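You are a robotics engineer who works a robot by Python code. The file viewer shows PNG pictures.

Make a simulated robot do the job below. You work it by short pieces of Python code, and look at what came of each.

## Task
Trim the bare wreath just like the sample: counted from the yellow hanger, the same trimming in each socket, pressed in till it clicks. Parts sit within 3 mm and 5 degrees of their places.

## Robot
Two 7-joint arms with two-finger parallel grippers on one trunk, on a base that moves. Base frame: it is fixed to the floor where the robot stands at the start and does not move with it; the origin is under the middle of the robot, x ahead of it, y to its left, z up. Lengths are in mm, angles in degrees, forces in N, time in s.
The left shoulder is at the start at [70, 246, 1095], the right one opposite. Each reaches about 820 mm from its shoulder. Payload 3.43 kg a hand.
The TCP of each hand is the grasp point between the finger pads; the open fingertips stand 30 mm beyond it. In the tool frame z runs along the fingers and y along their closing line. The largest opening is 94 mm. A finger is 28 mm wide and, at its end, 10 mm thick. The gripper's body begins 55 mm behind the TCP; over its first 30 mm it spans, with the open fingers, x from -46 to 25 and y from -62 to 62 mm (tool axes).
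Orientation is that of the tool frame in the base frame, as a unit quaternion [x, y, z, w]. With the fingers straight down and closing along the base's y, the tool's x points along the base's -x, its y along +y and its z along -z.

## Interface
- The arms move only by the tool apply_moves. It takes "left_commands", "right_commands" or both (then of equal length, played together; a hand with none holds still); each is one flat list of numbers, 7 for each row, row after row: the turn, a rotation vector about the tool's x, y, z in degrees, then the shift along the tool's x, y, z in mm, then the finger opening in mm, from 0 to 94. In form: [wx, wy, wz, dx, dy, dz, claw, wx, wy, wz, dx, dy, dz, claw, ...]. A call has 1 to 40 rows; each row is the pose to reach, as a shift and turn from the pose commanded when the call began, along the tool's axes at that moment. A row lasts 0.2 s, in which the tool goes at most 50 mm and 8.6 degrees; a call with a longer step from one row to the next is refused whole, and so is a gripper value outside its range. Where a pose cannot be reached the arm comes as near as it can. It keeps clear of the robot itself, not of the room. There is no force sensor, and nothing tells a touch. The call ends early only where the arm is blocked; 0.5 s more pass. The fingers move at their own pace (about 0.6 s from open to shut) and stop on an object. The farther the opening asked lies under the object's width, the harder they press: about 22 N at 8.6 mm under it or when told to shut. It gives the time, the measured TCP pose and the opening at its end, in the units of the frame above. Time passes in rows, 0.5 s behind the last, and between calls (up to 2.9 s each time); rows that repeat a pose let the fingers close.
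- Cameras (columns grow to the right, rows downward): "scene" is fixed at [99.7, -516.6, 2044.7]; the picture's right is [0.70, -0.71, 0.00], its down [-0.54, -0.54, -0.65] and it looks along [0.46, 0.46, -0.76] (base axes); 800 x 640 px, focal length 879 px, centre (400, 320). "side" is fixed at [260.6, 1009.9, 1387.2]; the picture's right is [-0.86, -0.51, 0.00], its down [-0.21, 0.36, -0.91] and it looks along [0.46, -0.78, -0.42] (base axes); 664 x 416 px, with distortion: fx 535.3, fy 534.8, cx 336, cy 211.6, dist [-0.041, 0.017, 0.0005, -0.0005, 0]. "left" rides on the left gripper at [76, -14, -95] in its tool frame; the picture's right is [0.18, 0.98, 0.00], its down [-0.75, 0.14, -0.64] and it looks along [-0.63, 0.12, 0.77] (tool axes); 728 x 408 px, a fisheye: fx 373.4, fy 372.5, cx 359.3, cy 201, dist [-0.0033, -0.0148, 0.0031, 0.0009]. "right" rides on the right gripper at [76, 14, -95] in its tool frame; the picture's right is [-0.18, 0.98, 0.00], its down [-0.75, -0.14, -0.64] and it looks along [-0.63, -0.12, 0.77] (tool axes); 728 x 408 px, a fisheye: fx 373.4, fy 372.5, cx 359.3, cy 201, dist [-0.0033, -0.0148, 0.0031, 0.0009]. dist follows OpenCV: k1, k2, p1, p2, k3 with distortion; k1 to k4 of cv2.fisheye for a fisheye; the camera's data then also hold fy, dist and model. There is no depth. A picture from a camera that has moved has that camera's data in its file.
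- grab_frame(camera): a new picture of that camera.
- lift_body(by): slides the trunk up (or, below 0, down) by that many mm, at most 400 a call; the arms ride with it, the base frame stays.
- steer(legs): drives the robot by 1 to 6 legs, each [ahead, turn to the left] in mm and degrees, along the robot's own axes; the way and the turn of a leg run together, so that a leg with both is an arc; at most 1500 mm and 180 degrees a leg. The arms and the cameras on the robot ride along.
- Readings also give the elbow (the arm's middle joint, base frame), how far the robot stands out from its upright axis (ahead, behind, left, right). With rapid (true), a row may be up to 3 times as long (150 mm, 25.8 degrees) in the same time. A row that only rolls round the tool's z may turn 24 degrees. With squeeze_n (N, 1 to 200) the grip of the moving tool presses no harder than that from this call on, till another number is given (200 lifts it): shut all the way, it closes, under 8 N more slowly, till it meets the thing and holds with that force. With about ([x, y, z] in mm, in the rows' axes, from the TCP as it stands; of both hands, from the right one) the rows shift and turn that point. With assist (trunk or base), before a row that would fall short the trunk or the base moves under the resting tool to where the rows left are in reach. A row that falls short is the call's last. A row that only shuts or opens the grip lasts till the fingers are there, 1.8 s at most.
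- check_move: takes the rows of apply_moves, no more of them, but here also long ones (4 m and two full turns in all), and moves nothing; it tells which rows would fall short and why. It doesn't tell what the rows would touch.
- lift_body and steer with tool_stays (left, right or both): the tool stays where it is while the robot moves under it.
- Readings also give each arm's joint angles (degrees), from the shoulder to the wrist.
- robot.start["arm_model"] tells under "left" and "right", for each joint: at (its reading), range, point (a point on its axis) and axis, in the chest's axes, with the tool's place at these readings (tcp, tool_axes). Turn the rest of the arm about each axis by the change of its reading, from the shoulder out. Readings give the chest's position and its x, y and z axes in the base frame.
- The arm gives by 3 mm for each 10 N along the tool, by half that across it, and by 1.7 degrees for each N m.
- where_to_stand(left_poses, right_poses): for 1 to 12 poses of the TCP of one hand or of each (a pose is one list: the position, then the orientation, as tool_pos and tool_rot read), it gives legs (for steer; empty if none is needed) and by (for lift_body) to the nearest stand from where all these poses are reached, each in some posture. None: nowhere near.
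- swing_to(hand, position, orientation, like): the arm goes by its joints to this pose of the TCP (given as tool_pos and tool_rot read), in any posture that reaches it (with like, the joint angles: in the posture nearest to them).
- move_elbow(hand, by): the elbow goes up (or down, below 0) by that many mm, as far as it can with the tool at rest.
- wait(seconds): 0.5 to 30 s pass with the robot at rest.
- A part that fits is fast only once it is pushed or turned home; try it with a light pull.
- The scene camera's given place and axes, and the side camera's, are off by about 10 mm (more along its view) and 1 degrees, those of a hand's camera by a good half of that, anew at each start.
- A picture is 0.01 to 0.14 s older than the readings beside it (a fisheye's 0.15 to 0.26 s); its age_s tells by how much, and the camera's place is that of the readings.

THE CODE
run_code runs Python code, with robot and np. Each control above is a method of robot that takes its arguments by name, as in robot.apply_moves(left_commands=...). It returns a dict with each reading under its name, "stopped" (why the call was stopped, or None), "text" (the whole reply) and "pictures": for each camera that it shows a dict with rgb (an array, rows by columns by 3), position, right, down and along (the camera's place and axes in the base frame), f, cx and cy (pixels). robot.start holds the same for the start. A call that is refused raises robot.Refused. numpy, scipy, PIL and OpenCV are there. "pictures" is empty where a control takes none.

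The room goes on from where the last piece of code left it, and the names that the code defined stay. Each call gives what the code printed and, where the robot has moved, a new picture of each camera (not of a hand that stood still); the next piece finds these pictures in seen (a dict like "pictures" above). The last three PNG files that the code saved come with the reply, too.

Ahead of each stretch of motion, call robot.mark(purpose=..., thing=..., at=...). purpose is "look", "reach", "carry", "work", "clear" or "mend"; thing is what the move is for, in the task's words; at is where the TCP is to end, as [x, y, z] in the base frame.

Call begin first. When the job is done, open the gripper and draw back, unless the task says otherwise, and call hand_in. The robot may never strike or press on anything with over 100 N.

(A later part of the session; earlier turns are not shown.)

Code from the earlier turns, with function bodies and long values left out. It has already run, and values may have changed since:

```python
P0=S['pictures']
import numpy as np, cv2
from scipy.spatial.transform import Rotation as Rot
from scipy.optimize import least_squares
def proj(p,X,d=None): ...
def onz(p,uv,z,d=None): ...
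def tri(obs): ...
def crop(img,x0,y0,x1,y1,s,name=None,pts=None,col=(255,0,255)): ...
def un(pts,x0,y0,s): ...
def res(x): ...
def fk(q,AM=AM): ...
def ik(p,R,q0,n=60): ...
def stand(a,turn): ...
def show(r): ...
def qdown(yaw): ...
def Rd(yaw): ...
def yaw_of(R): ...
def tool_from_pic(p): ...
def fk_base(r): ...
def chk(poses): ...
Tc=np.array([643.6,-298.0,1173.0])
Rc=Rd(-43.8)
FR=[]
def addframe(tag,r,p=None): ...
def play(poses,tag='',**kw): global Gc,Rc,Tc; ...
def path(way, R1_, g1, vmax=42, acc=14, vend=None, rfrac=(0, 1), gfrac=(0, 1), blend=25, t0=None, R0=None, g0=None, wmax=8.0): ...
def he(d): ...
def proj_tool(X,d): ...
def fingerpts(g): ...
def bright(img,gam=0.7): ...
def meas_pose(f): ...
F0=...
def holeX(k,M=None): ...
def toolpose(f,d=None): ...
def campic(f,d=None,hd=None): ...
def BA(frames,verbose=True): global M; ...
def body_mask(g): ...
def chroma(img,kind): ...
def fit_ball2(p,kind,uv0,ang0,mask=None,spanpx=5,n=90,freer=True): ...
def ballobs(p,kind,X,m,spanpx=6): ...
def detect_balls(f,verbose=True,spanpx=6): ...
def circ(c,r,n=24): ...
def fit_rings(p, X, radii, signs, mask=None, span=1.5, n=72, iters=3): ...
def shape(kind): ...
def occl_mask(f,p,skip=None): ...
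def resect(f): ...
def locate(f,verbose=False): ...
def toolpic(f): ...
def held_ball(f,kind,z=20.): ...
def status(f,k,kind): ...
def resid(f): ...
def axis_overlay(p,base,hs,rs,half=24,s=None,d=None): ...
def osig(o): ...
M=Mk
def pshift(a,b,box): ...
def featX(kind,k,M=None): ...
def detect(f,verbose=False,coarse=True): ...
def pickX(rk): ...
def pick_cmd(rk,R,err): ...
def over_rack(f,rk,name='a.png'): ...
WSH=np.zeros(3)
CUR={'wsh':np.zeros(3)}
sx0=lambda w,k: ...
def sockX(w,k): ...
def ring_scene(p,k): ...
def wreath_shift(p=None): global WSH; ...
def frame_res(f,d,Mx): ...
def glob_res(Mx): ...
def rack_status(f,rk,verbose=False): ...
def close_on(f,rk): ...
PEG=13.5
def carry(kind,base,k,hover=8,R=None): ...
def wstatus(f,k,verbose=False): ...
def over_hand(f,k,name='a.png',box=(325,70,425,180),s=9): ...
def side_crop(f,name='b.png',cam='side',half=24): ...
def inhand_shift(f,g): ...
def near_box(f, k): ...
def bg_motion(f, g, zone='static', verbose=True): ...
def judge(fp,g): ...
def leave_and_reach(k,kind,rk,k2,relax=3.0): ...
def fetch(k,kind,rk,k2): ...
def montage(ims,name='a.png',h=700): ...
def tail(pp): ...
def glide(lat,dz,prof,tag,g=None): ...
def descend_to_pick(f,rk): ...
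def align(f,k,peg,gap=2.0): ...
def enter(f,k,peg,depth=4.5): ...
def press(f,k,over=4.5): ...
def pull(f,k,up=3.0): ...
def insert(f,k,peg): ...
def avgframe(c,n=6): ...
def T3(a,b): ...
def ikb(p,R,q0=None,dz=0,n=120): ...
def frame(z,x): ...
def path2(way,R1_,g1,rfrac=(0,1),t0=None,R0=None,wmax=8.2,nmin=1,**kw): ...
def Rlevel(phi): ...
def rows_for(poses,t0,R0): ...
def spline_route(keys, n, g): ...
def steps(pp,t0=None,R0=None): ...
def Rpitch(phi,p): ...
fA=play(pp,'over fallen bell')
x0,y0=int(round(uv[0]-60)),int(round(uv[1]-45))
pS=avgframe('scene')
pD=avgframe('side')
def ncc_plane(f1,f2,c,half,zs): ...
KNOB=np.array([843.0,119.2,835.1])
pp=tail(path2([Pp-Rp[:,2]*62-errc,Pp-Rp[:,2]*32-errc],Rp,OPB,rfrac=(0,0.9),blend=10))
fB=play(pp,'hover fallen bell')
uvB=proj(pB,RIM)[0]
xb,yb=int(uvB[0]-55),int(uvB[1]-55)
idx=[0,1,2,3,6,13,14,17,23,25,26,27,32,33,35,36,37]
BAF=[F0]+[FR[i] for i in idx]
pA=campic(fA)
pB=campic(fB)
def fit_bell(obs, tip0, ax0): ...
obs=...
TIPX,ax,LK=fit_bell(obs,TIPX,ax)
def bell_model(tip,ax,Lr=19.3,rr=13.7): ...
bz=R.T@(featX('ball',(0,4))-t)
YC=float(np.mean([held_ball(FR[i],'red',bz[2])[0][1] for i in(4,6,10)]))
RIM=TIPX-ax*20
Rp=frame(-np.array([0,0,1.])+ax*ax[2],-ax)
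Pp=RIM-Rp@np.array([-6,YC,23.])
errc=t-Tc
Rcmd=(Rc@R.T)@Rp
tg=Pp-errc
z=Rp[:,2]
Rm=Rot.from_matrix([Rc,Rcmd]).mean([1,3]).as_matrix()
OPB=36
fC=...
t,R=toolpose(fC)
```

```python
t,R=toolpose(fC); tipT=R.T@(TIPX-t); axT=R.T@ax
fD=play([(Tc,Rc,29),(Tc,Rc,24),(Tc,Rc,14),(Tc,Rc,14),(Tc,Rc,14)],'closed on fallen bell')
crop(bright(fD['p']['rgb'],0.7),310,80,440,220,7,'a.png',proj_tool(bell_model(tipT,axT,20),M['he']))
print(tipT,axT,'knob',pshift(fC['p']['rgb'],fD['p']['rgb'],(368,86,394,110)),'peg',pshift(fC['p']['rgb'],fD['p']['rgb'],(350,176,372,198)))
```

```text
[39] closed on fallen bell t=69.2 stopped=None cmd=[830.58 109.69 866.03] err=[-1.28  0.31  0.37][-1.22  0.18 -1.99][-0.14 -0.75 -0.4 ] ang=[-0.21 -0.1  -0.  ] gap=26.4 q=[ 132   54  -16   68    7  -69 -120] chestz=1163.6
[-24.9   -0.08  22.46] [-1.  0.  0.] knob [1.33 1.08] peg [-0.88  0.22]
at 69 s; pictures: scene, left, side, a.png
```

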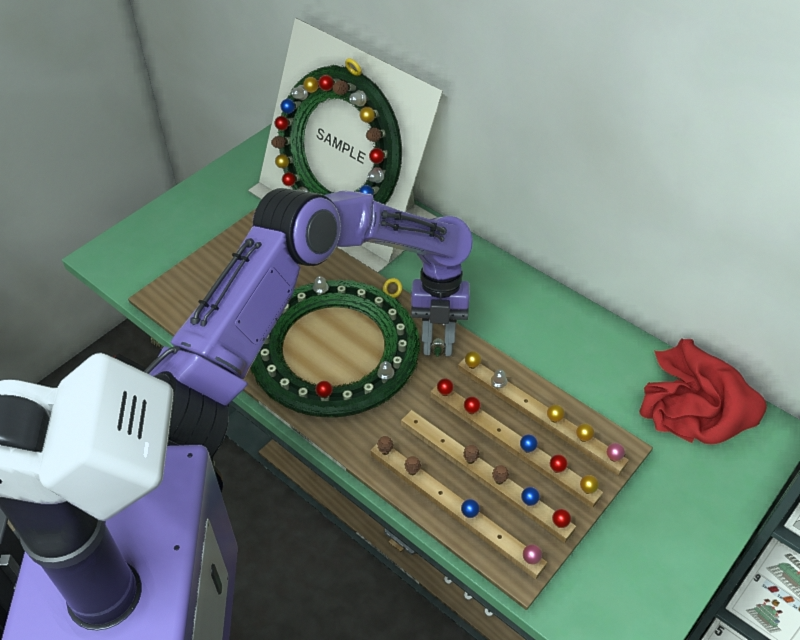

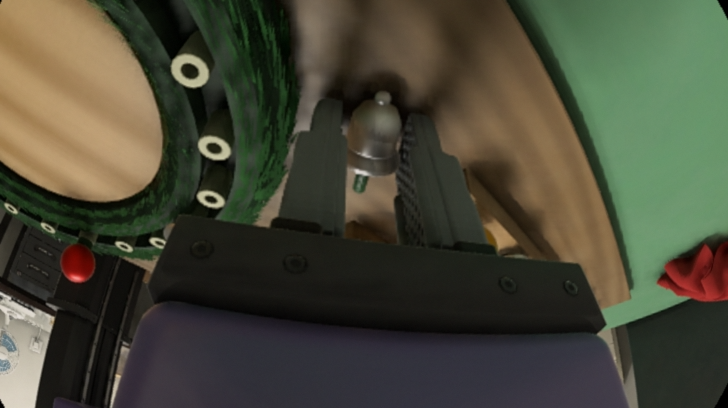

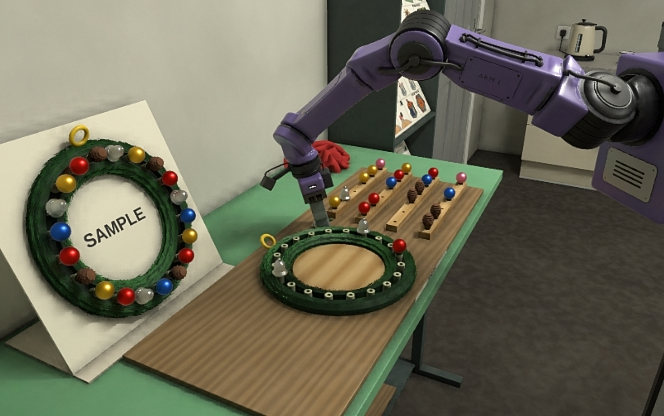

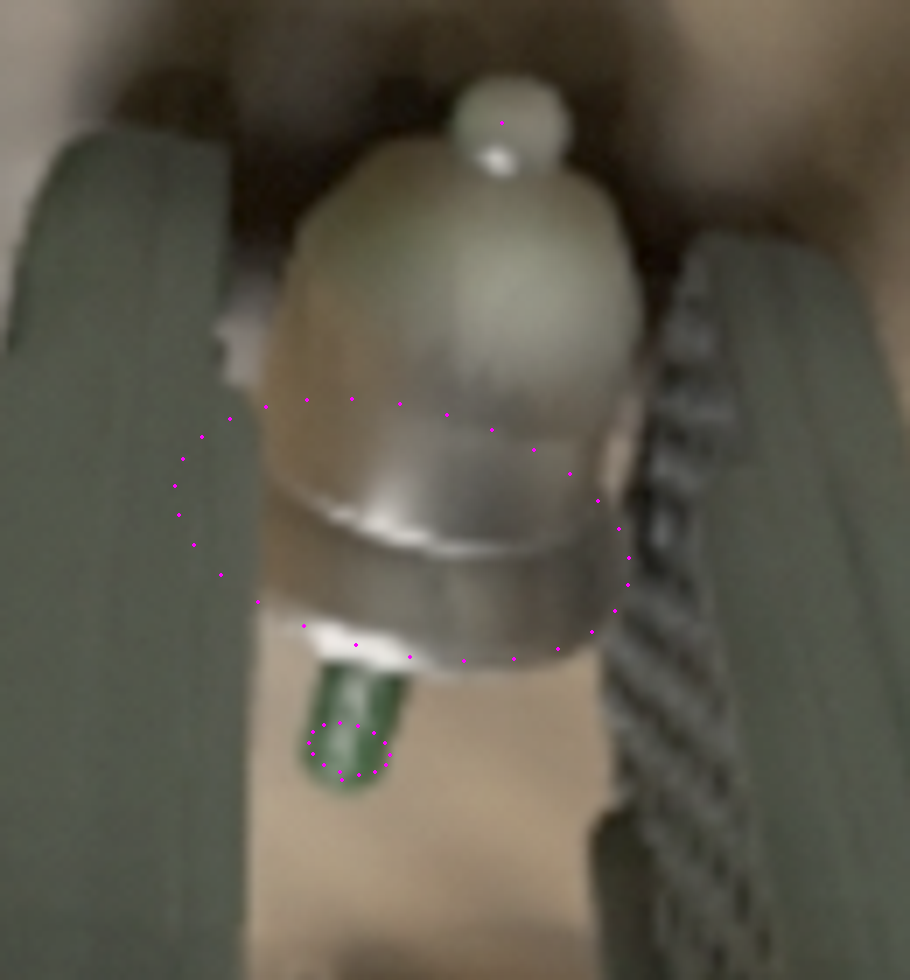

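```python
robot.mark(purpose='mend',thing='fallen bell, to stand it in a rack hole again',at=[604,-209,868])
fE=glide(np.zeros(3),14,((0,0.15),(0,0.5),(0,0.85),(0,1),(0,1),(0,1)),'bell lifted')
print('knob',pshift(fD['p']['rgb'],fE['p']['rgb'],(372,90,392,108)),'peg',pshift(fD['p']['rgb'],fE['p']['rgb'],(350,176,372,198)),'body',pshift(fD['p']['rgb'],fE['p']['rgb'],(352,120,396,176)))
crop(bright(fE['p']['rgb'],0.7),310,80,440,220,7,'a.png',proj_tool(bell_model(tipT,axT,20),M['he']))
# outline of the gripper's back, and the table's front edge, for the level pose
pD=avgframe('side'); t,R=toolpose(fE)
G=np.array([(x,y,z) for x in(-46,-25,25) for y in(0,) for z in(-55,-70,-85,-100,-115,-130)])
crop(bright(pD['rgb'],0.7),255,115,345,235,8,'b.png',proj(pD,t+G@R.T,M['side']))
```

```text
[40] bell lifted t=70.4 stopped=None cmd=[830.58 109.69 880.03] err=[-1.08 -0.19  0.47][ 0.48  0.39 -1.2 ][ 1.04  0.24 -0.2 ] ang=[-0.21 -0.1  -0.  ] gap=26.4 q=[ 134   54  -18   69    7  -71 -119] chestz=1163.6
knob [ 0.1  -0.25] peg [ 0.38 -1.14] body [0.11 0.06]
at 70 s; pictures: scene, left, side, a.png, b.png
```

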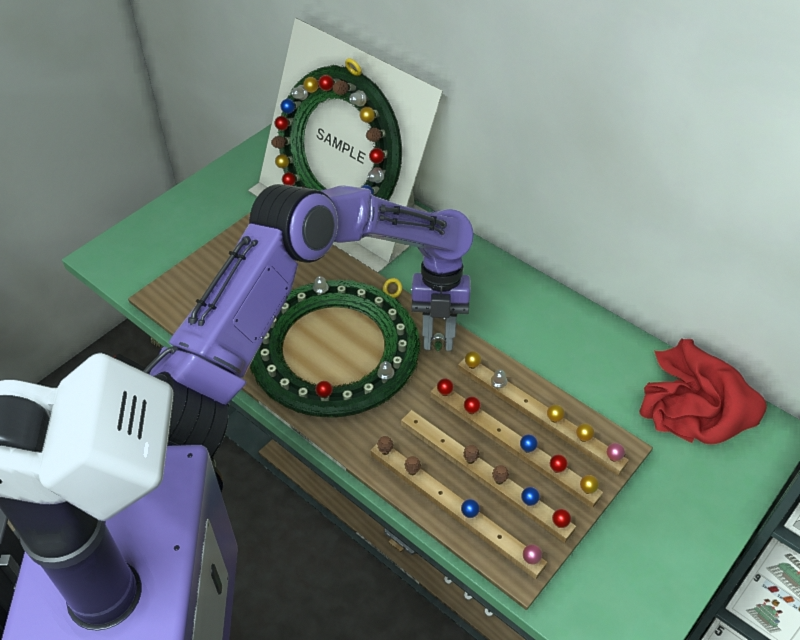

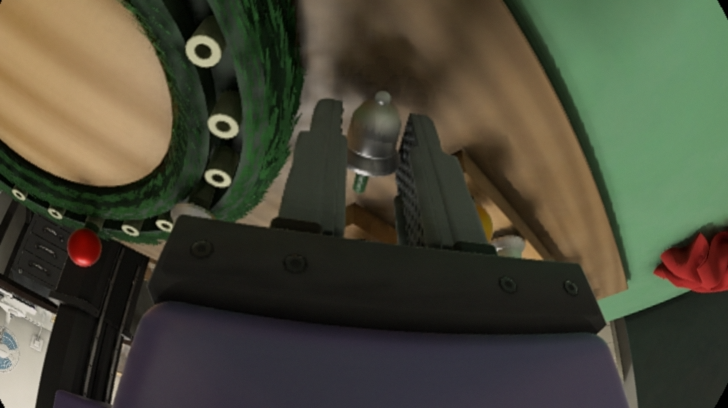

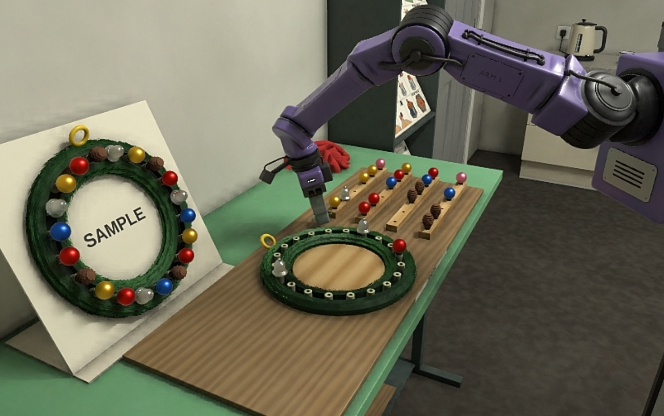

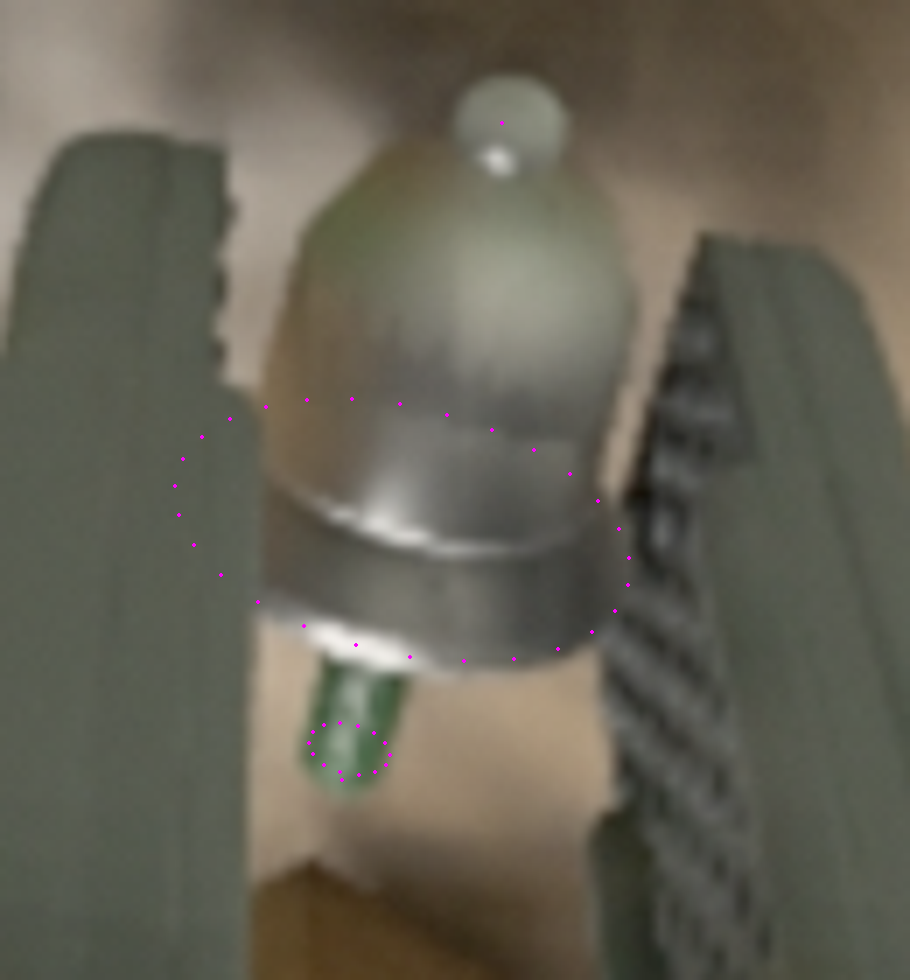

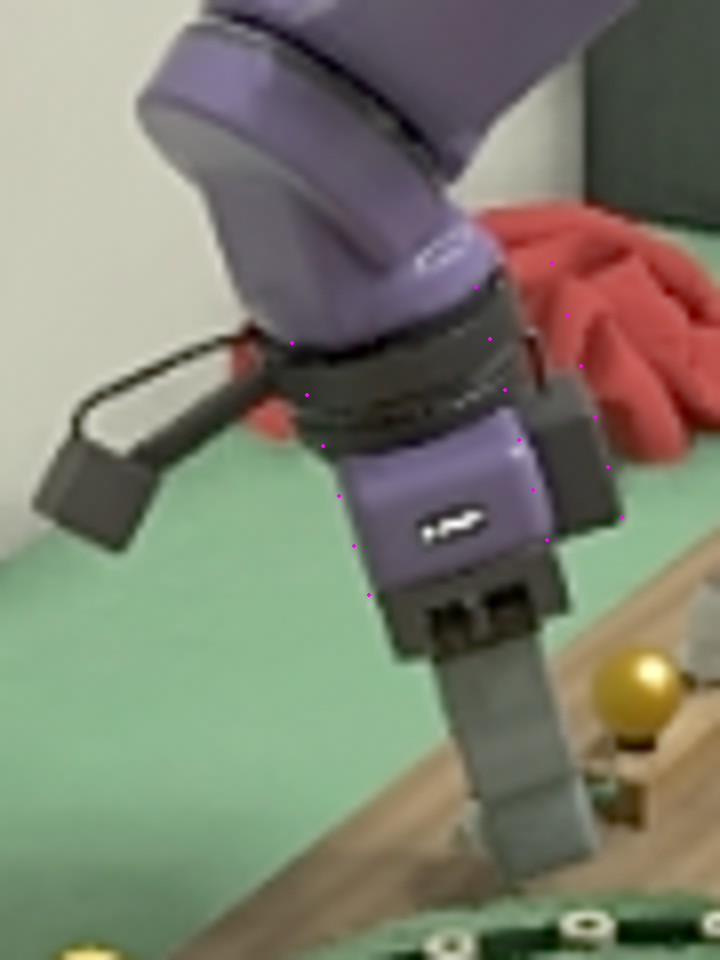

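```python
ob=[(campic(FR[0]),[[212,47]],None),(campic(FR[1]),[[118.5,209.5]],None),(campic(FR[2]),[[87.5,263.5]],None),(campic(FR[4]),[[104.5,230.5]],None),(P0['side'],[[503,170.5]],M['side'])]
X=tri(ob); print('table corner',X,[np.round(proj(p,X,d)[0]-u[0],1) for p,u,d in ob]); ZT=X[2]
ob=[(campic(FR[1]),[[219,97]],None),(campic(FR[2]),[[180,154]],None),(campic(FR[4]),[[205,117]],None)]
X2=tri(ob); print('board corner',X2,[np.round(proj(p,X2,d)[0]-u[0],1) for p,u,d in ob])
print('edge',onz(campic(FR[1]),[[200,87],[272,0]],ZT),onz(campic(FR[2]),[[160,132],[268,0]],ZT))
q=campic(FR[2]); E=np.array([[X[0]-0.067*(y-X[1]),y,ZT] for y in np.arange(-460,-100,15)])
crop(bright(FR[2]['p']['rgb']),60,0,330,300,3.5,'a.png',proj(q,np.r_[E,[X2]]))
```

```text
table corner [ 574.99 -487.6   817.67] [array([-0.3, -0.1]), array([-0.4,  0.2]), array([ 0.1, -0.3]), array([-1. , -0.5]), array([-0.7,  0. ])]
board corner [ 578.39 -292.82  835.38] [array([0.3, 0.3]), array([1.4, 1.1]), array([-1.5, -1.2])]
edge [[ 562.98 -308.07  817.67]
 [ 555.81 -222.01  817.67]] [[ 561.26 -305.29  817.67]
 [ 555.88 -205.93  817.67]]
at 70 s; pictures: a.png
```

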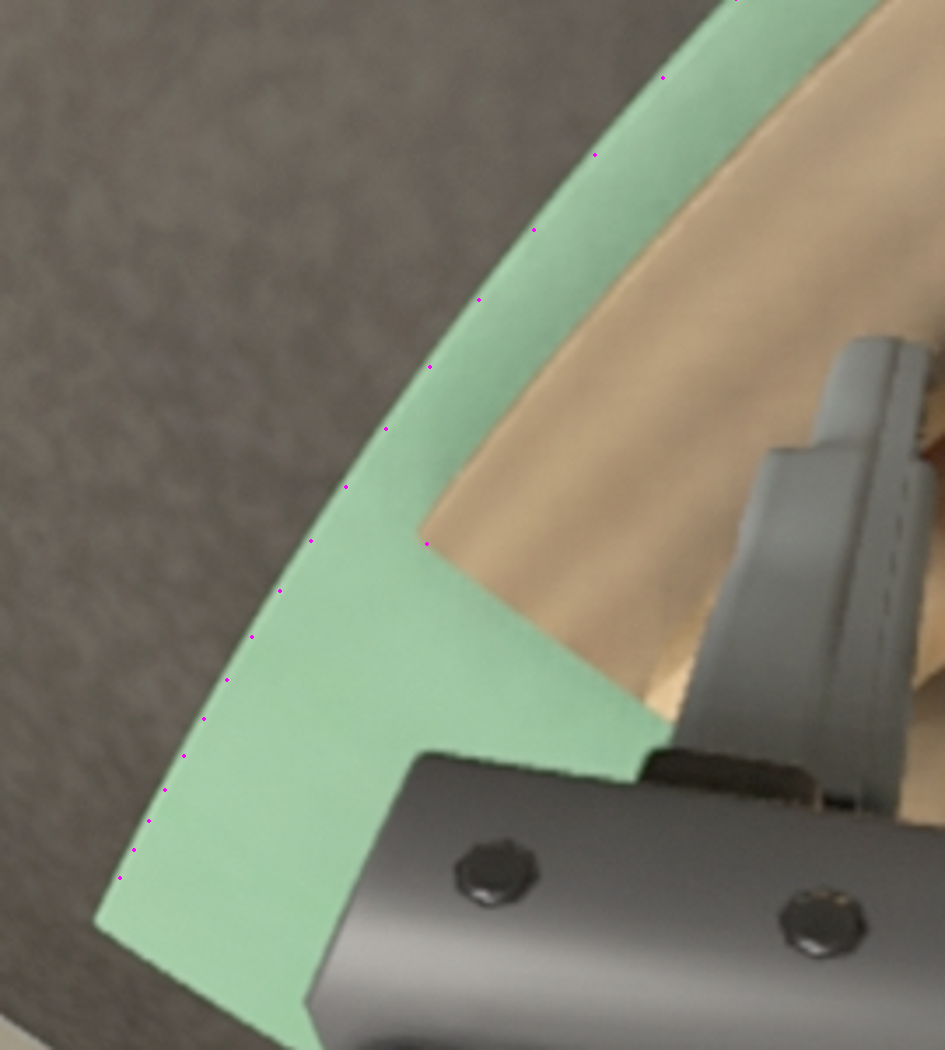

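```python
tipT=np.array([-25.2,-0.45,22.5]); axT=np.array([-1,-0.02,0.]); axT/=np.linalg.norm(axT)
def Rins(phi):
    R=Rlevel(phi); a=R@axT; v=np.cross(a,[0,0,-1.]); return Rot.from_rotvec(v).as_matrix()@R
HK=(0,4); Rl=Rins(7); Pl=holeX(HK)-Rl@tipT; print(Pl)
keys=[(0,Tc,Rc),(0.12,Tc+[0,-3,45],Rpitch(42,98)),(0.27,(825,80,975),Rpitch(48,73)),(0.48,(800,5,1000),Rpitch(57,30)),(0.7,(720,-120,990),Rpitch(40,3)),(0.88,Pl+[10,10,95],Rins(15)),(1,Pl+[0,0,30],Rl)]
mid=spline_route(keys,31,14); mid+=[mid[-1]]*2; print(steps(mid),[p[0].round().tolist() for p in mid[-8:]])
r=robot.check_move(left_commands=rows_for(mid+[(Pl,Rl,14),(Pl-[0,0,9],Rl,14),(Pl-[0,0,9]-Rl[:,2]*25,Rl,36)],Tc,Rc)); print(r['text'])
```

```text
[ 602.94 -206.32  871.72]
(np.float64(31.96483390890353), np.float64(7.827966113365027)) [[614.0, -195.0, 968.0], [609.0, -200.0, 958.0], [606.0, -204.0, 940.0], [604.0, -206.0, 920.0], [603.0, -206.0, 907.0], [603.0, -206.0, 902.0], [603.0, -206.0, 902.0], [603.0, -206.0, 902.0]]
every row is in reach
at 70 s; pictures: scene, side
```

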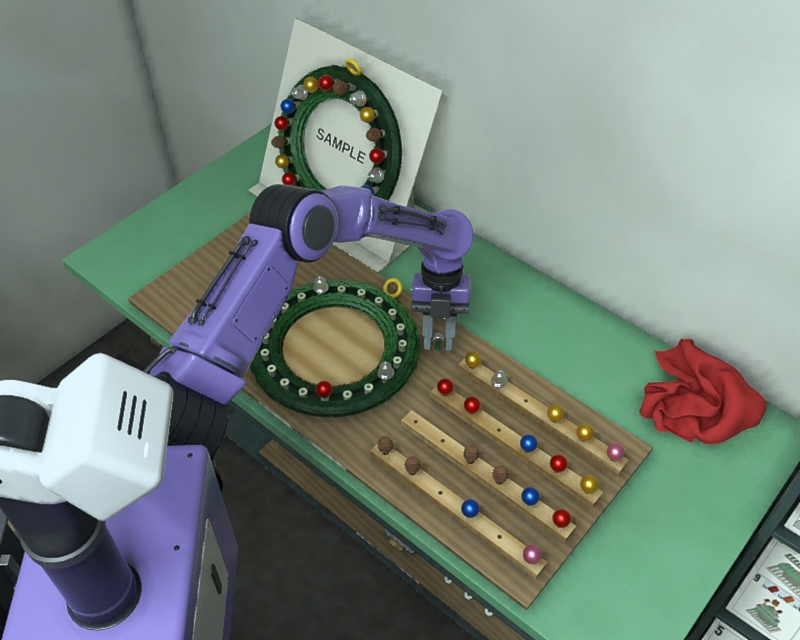

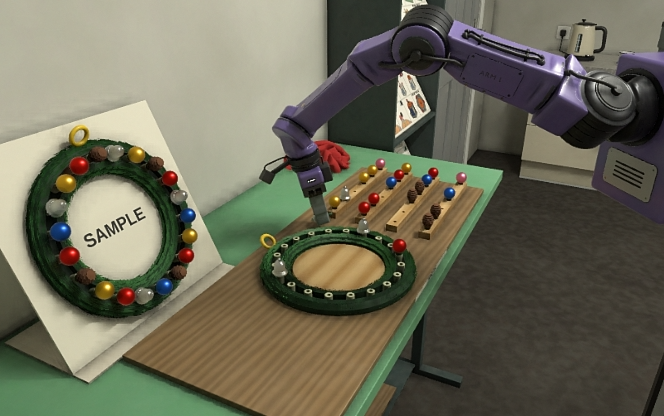

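```python
fF=play(mid,'level over hole'); wreath_shift(); fF['wsh']=WSH.copy(); fF['loose']=1.5; print(locate(fF)); resid(fF)
t,R=toolpose(fF); print('hole in tool',R.T@(holeX(HK)-t),'peg',tipT,'tool-cmd',t-Tc,'bell axis',R@axT)
i1=crop(bright(fF['p']['rgb'],0.7),310,80,440,240,7,None,proj_tool(bell_model(tipT,axT,20),M['he']))
pD=avgframe('side'); uv=proj(pD,[t+R@tipT,holeX(HK)],M['side'])
i2=crop(bright(pD['rgb'],0.7),uv[0,0]-22,uv[0,1]-30,uv[0,0]+28,uv[0,1]+25,18,None,uv); montage([i1,i2],h=900)
```

```text
[41] level over hole t=78.5 stopped=None cmd=[ 602.94 -206.32  901.72] err=[0.16 0.22 0.58][-0.61 -0.62  0.71][-0.47  0.29  1.94] ang=[ 0.03 -0.25 -0.03] gap=26.4 q=[ 107  -11   21  107  -64 -134   44] chestz=1166.4
   wreath shift [0.89 0.17 0.46] n 11 rms 0.11
(16, np.float64(0.07451408117925068), array([0.15, 0.11, 0.17, 0.03, 0.04, 0.03]))
     ball (0, 3) [-0.04 -0.09];     ball (2, 0) [ 0.1  -0.08];     ball (2, 1) [0.05 0.08];     ball (2, 3) [0.08 0.13];     ball (2, 4) [-0.08  0.28];     ball (2, 5) [0.09 0.04];     ball (3, 0) [ 0.11 -0.15];     ball (3, 3) [-0.05 -0.02];     ball (3, 4) [-0.1   0.02];     sock 0 [-0.01  0.3 ];     sock 2 [0.04 0.06];     hole (0, 2) [0.02 0.07];     hole (1, 0) [ 0.02 -0.13];     hole (1, 1) [-0.12 -0.03];     hole (2, 2) [ 0.06 -0.12];     hole (3, 2) [-0.07 -0.21];
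hole in tool [-54.53  -1.69  23.57] peg [-25.2   -0.45  22.5 ] tool-cmd [-1.21 -0.85 -0.75] bell axis [ 0.  0. -1.]
at 79 s; pictures: scene, left, side, a.png
```

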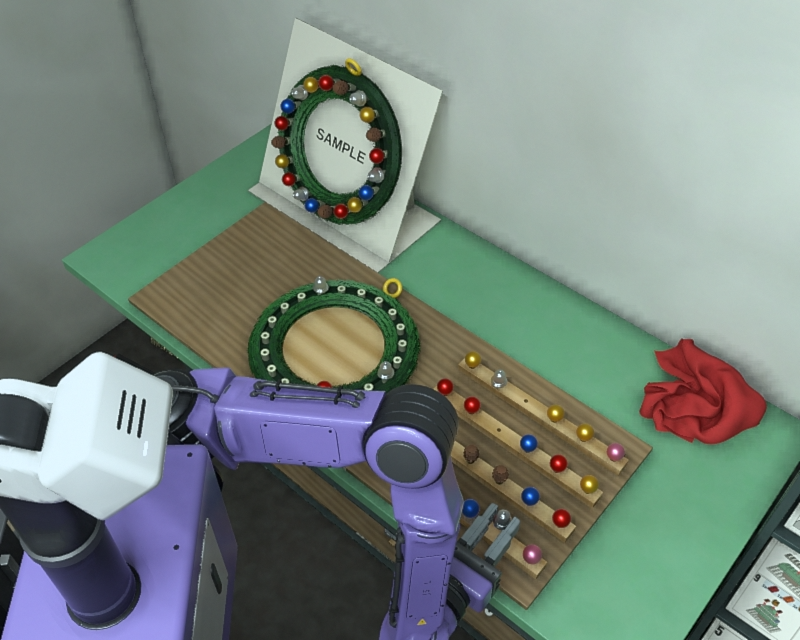

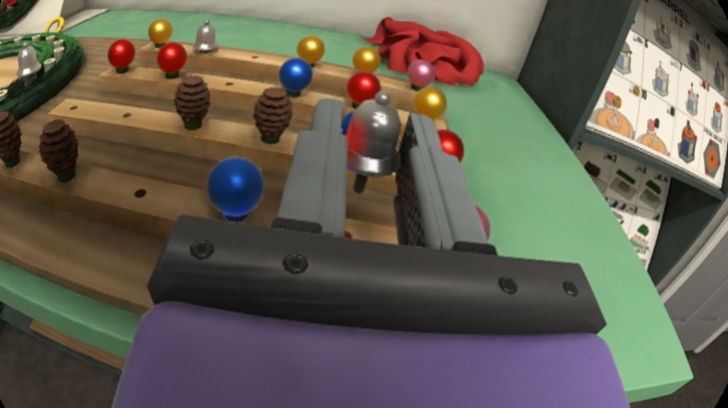

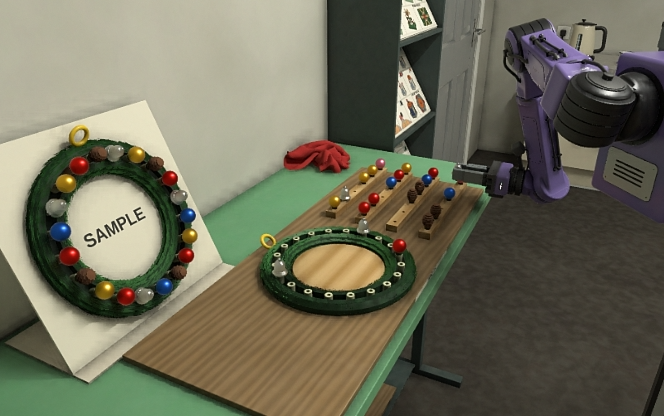

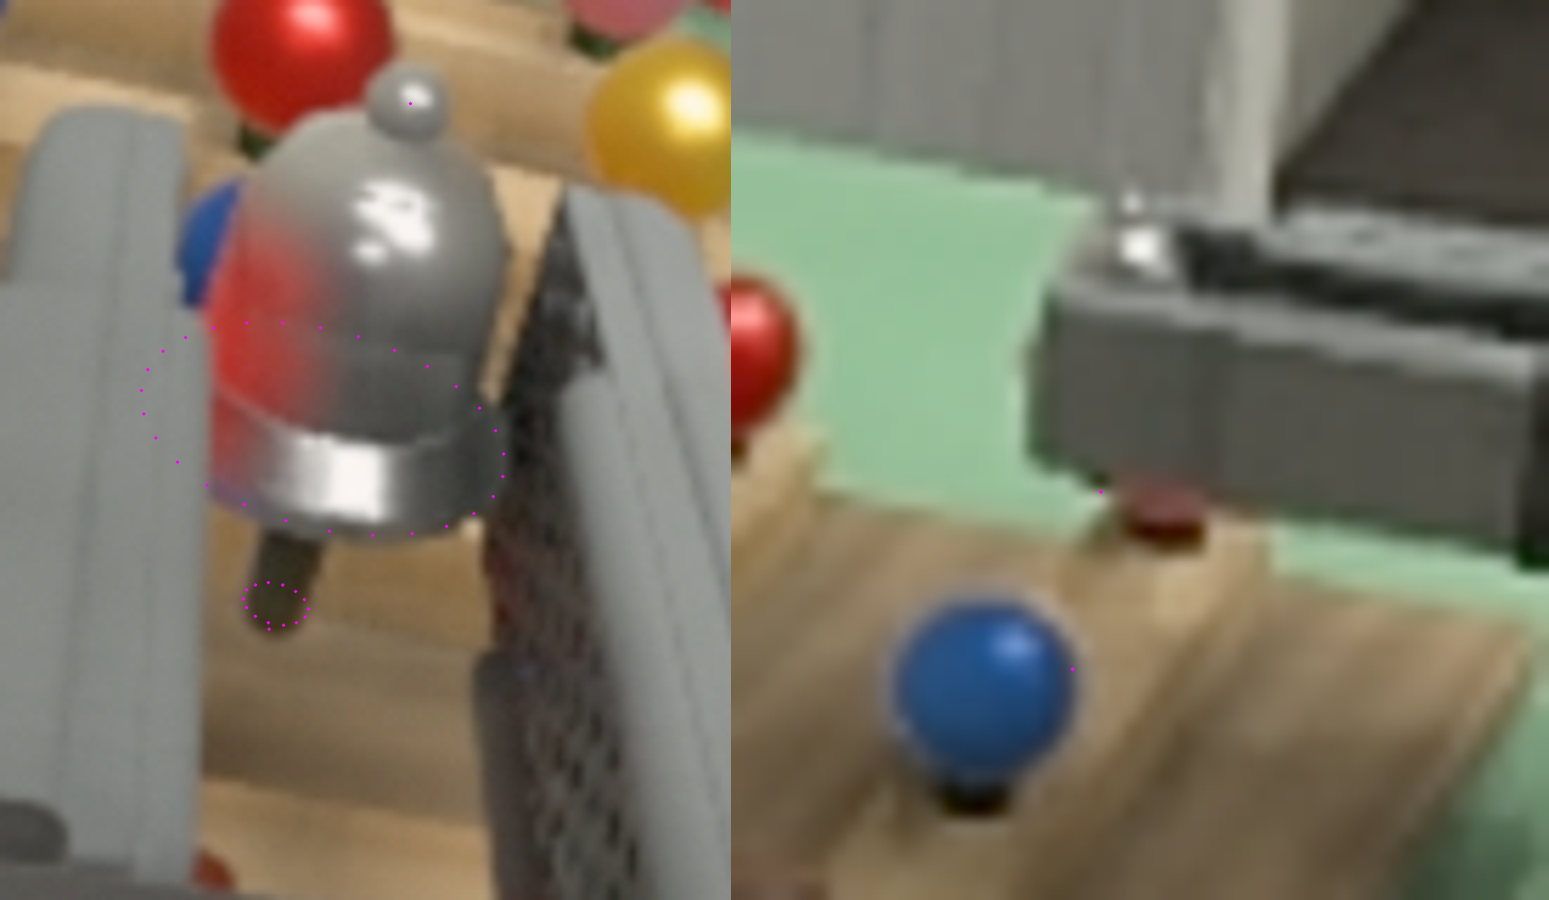

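```python
def level_status(f):
    f['wsh']=WSH.copy(); f['loose']=1.5; n,rms,sg=locate(f); t,R=toolpose(f); d=holeX(HK)-(t+R@tipT)
    print('   n',n,'rms',round(rms,2),'hole - peg tip',d,'tool-cmd',t-f['Tc'],'axis',R@axT); return d
t,R=toolpose(fF); d=holeX(HK)-(t+R@tipT)
fG=glide(d,d[2]+3,((0.5,0.2),(1,0.55),(1,0.85),(1,0.98),(1,0.997),(1,1),(1,1)),'peg above hole'); d=level_status(fG)
crop(bright(fG['p']['rgb'],0.7),325,140,405,220,11,'a.png',np.r_[proj_tool(bell_model(tipT,axT,20),M['he']),proj(campic(fG),circ(holeX(HK),3.3))])
```

```text
[42] peg above hole t=80.0 stopped=None cmd=[ 604.04 -205.5   875.37] err=[-1.04  0.4   0.23][-1.07  0.67  0.02][-1.73 -0.34 -0.29] ang=[ 0.03 -0.25 -0.03] gap=26.4 q=[ 102  -12   20  103  -64 -135   45] chestz=1164.7
   n 16 rms 0.1 hole - peg tip [ 0.97 -1.26 -2.48] tool-cmd [-2.2   0.46 -1.29] axis [ 0.  0. -1.]
at 80 s; pictures: scene, left, side, a.png
```

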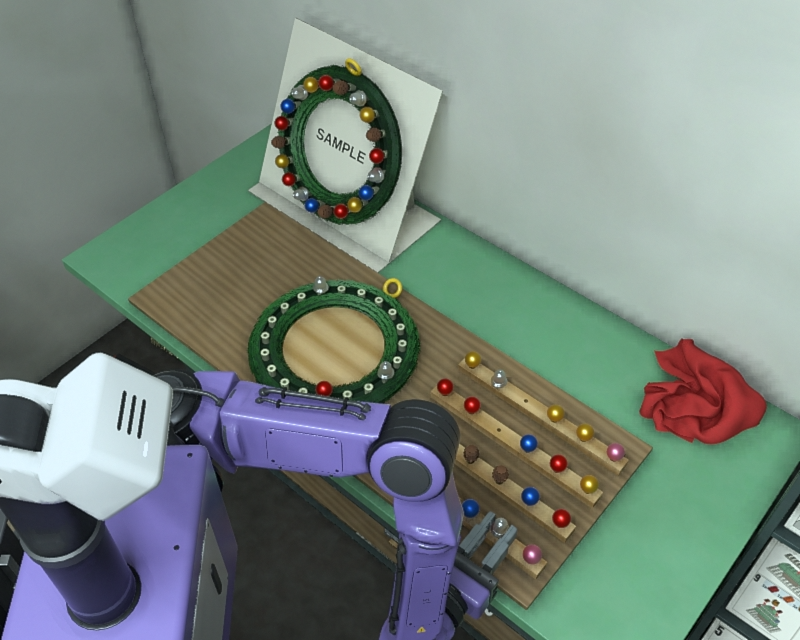

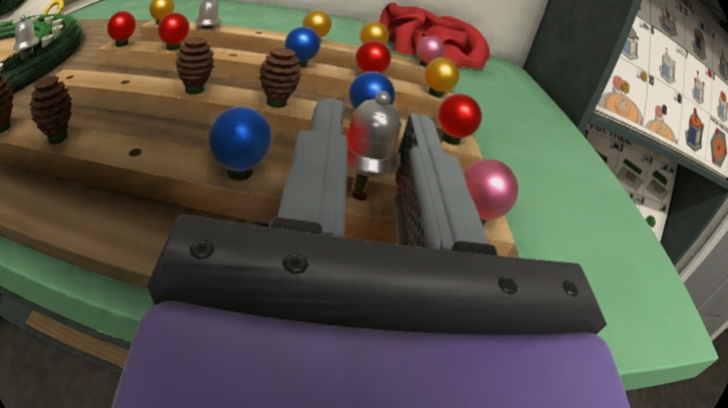

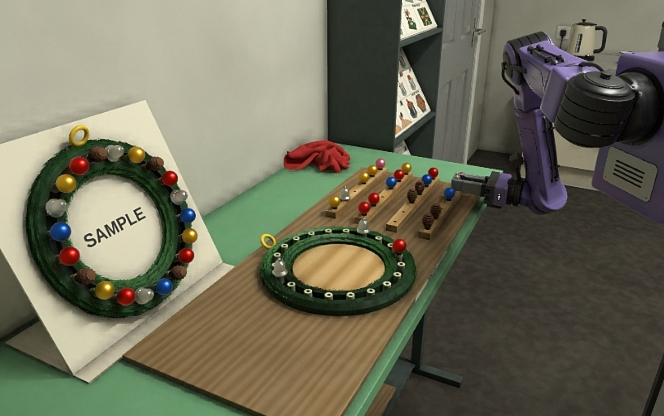

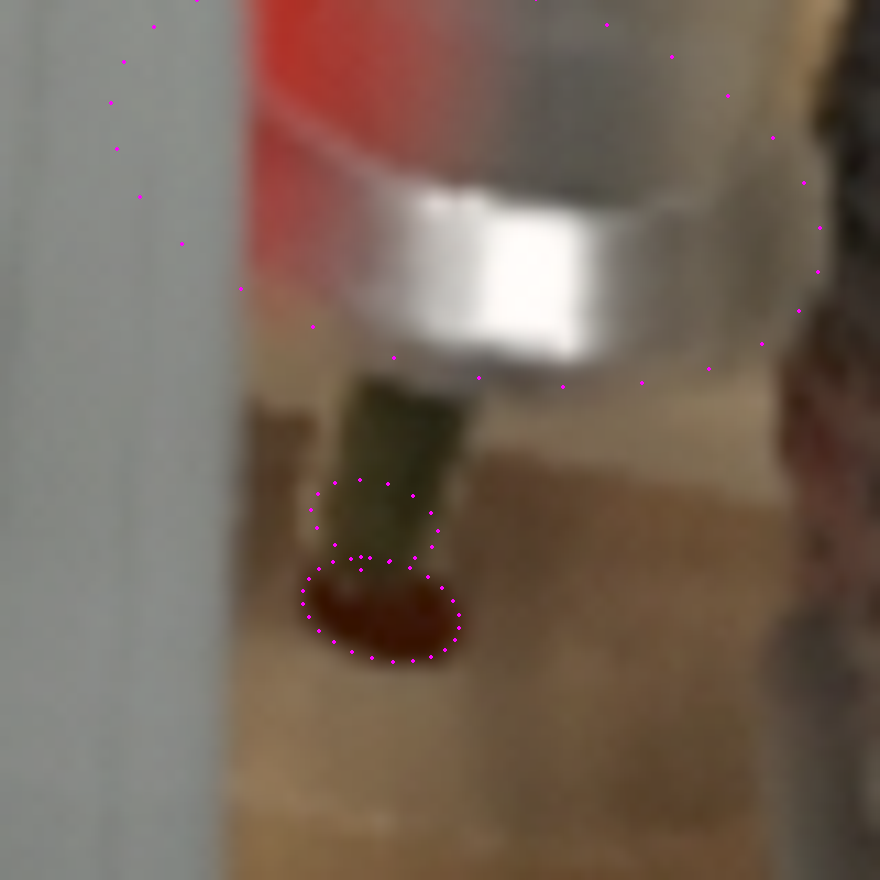

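```python
fH=glide(d*0.9,d[2]-5,((0.8,0.03),(1,0.15),(1,0.5),(1,0.9),(1,1),(1,1),(1,1)),'peg in hole'); d=level_status(fH)
print('in-hand',pshift(fG['p']['rgb'],fH['p']['rgb'],(354,92,398,176)))
i1=crop(bright(fH['p']['rgb'],0.7),320,80,420,220,7,None,np.r_[proj_tool(bell_model(tipT,axT,20),M['he']),proj(campic(fH),circ(holeX(HK),3.3))])
pD=avgframe('side',2); i2=crop(bright(pD['rgb'],0.7),440,160,530,230,12); montage([i1,i2],h=840)
```

```text
[43] peg in hole t=81.5 stopped=None cmd=[ 604.91 -206.64  867.89] err=[-0.21  0.94  1.51][-0.78 -0.14 -0.04][-1.51 -0.74  0.6 ] ang=[-0.06 -0.26 -0.11] gap=26.4 q=[ 100  -12   19  102  -65 -134   45] chestz=1164.7
   n 13 rms 0.15 hole - peg tip [-0.11  0.39  4.14] tool-cmd [-1.97 -0.09 -0.42] axis [ 0.  0. -1.]
in-hand [-0.06  0.02]
at 82 s; pictures: scene, left, side, a.png
```

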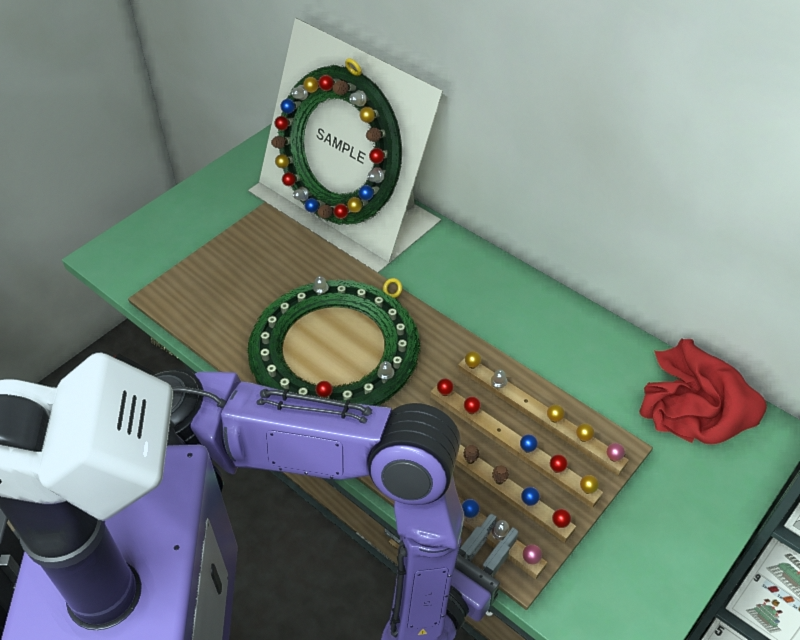

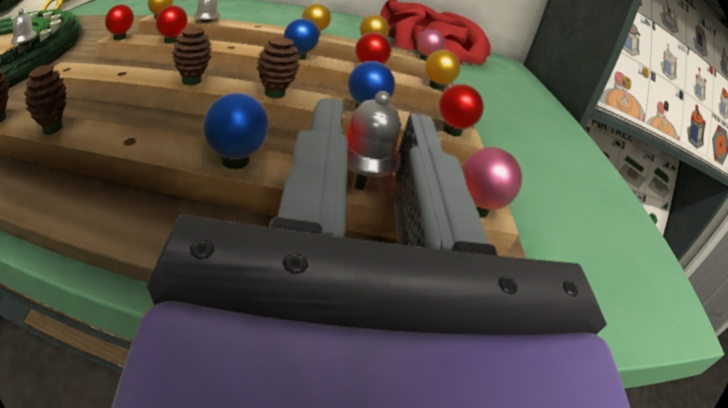

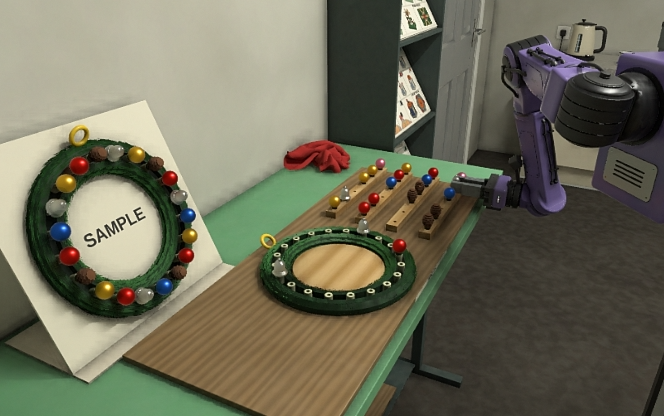

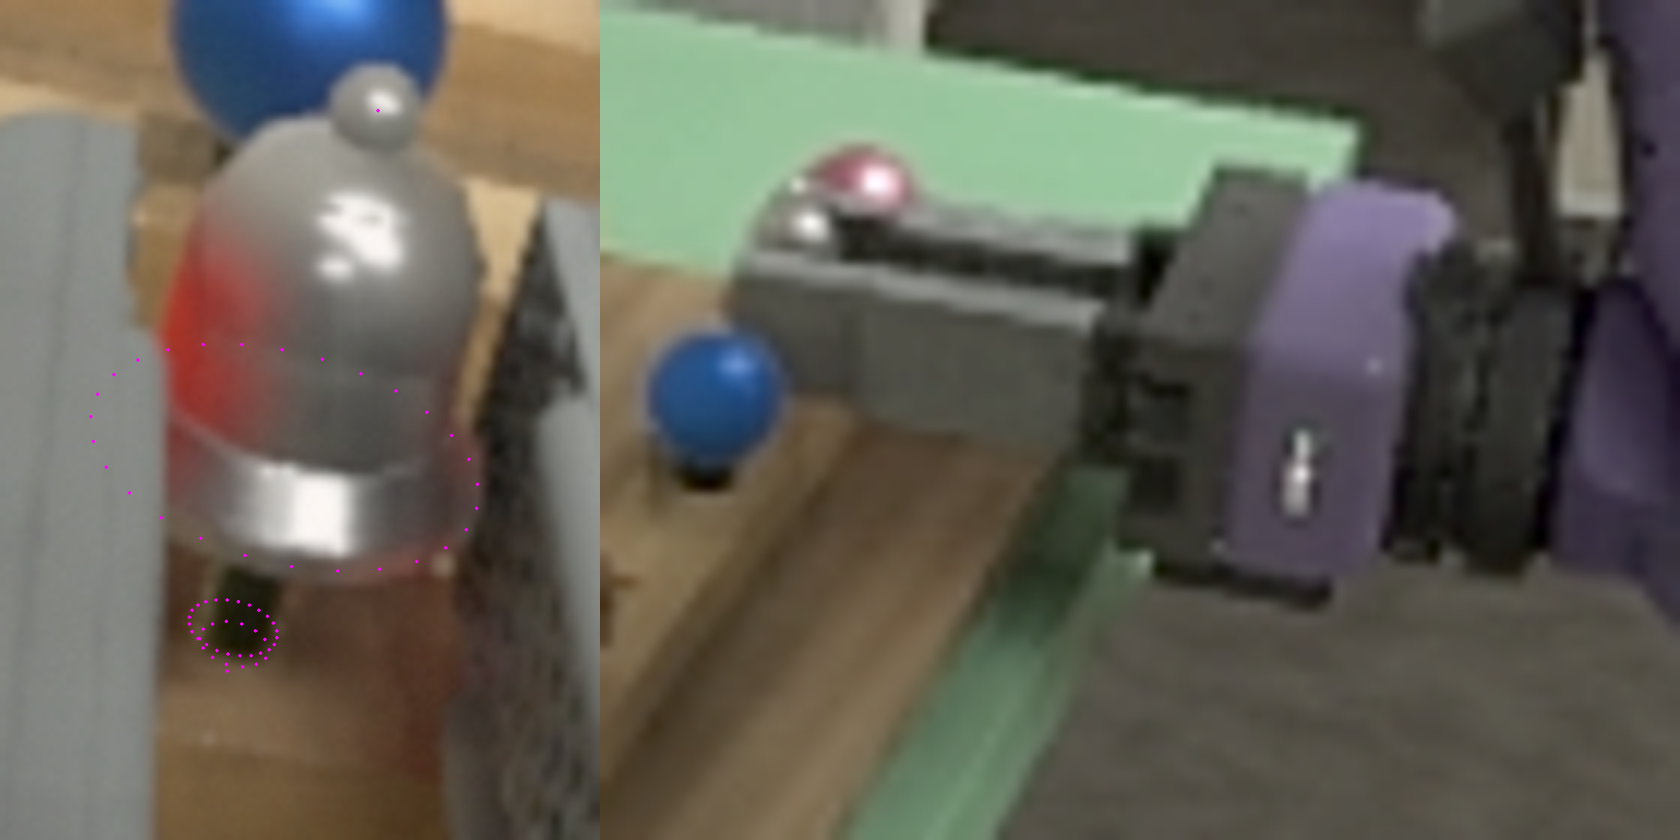

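```python
T1=Tc+[-0.1,0.25,-5.2]
fI=play([(Tc+(T1-Tc)*0.55,Rc,14),(T1,Rc,14),(T1,Rc,14),(T1,Rc,14)],'peg deeper'); d=level_status(fI)
print('in-hand',pshift(fG['p']['rgb'],fI['p']['rgb'],(354,92,398,176)))
assert d[2]>7.5
fJ=play([(Tc,Rc,37),(Tc,Rc,37),(Tc,Rc,37),(Tc,Rc,37)],'released in hole'); level_status(fJ)
crop(bright(fJ['p']['rgb'],0.7),310,80,440,220,7,'a.png',proj(campic(fJ),bell_model(holeX(HK)-[0,0,PEG],np.array([0,0,-1.]),20)))
```

```text
[44] peg deeper t=82.4 stopped=None cmd=[ 604.81 -206.39  862.69] err=[-1.21  0.39  1.61][-0.62  0.63  0.4 ][-1.05 -0.46  1.23] ang=[-0.06 -0.26 -0.11] gap=26.4 q=[ 100  -12   19  101  -65 -134   45] chestz=1164.8
   n 16 rms 0.14 hole - peg tip [-0.22 -0.11  8.65] tool-cmd [-1.79  0.17  0.25] axis [ 0.01  0.   -1.  ]
in-hand [0.01 0.01]
[45] released in hole t=83.6 stopped=None cmd=[ 604.81 -206.39  862.69] err=[-0.91  0.29  1.31][-0.24  0.55  0.08][-0.79 -0.43  0.46] ang=[-0.06 -0.26  0.05] gap=37.2 q=[  99  -12   19  101  -65 -134   45] chestz=1164.7
   n 13 rms 0.12 hole - peg tip [-0.53  0.06  9.62] tool-cmd [-1.45  0.02 -0.69] axis [ 0.  0. -1.]
at 84 s; pictures: scene, left, side, a.png
```

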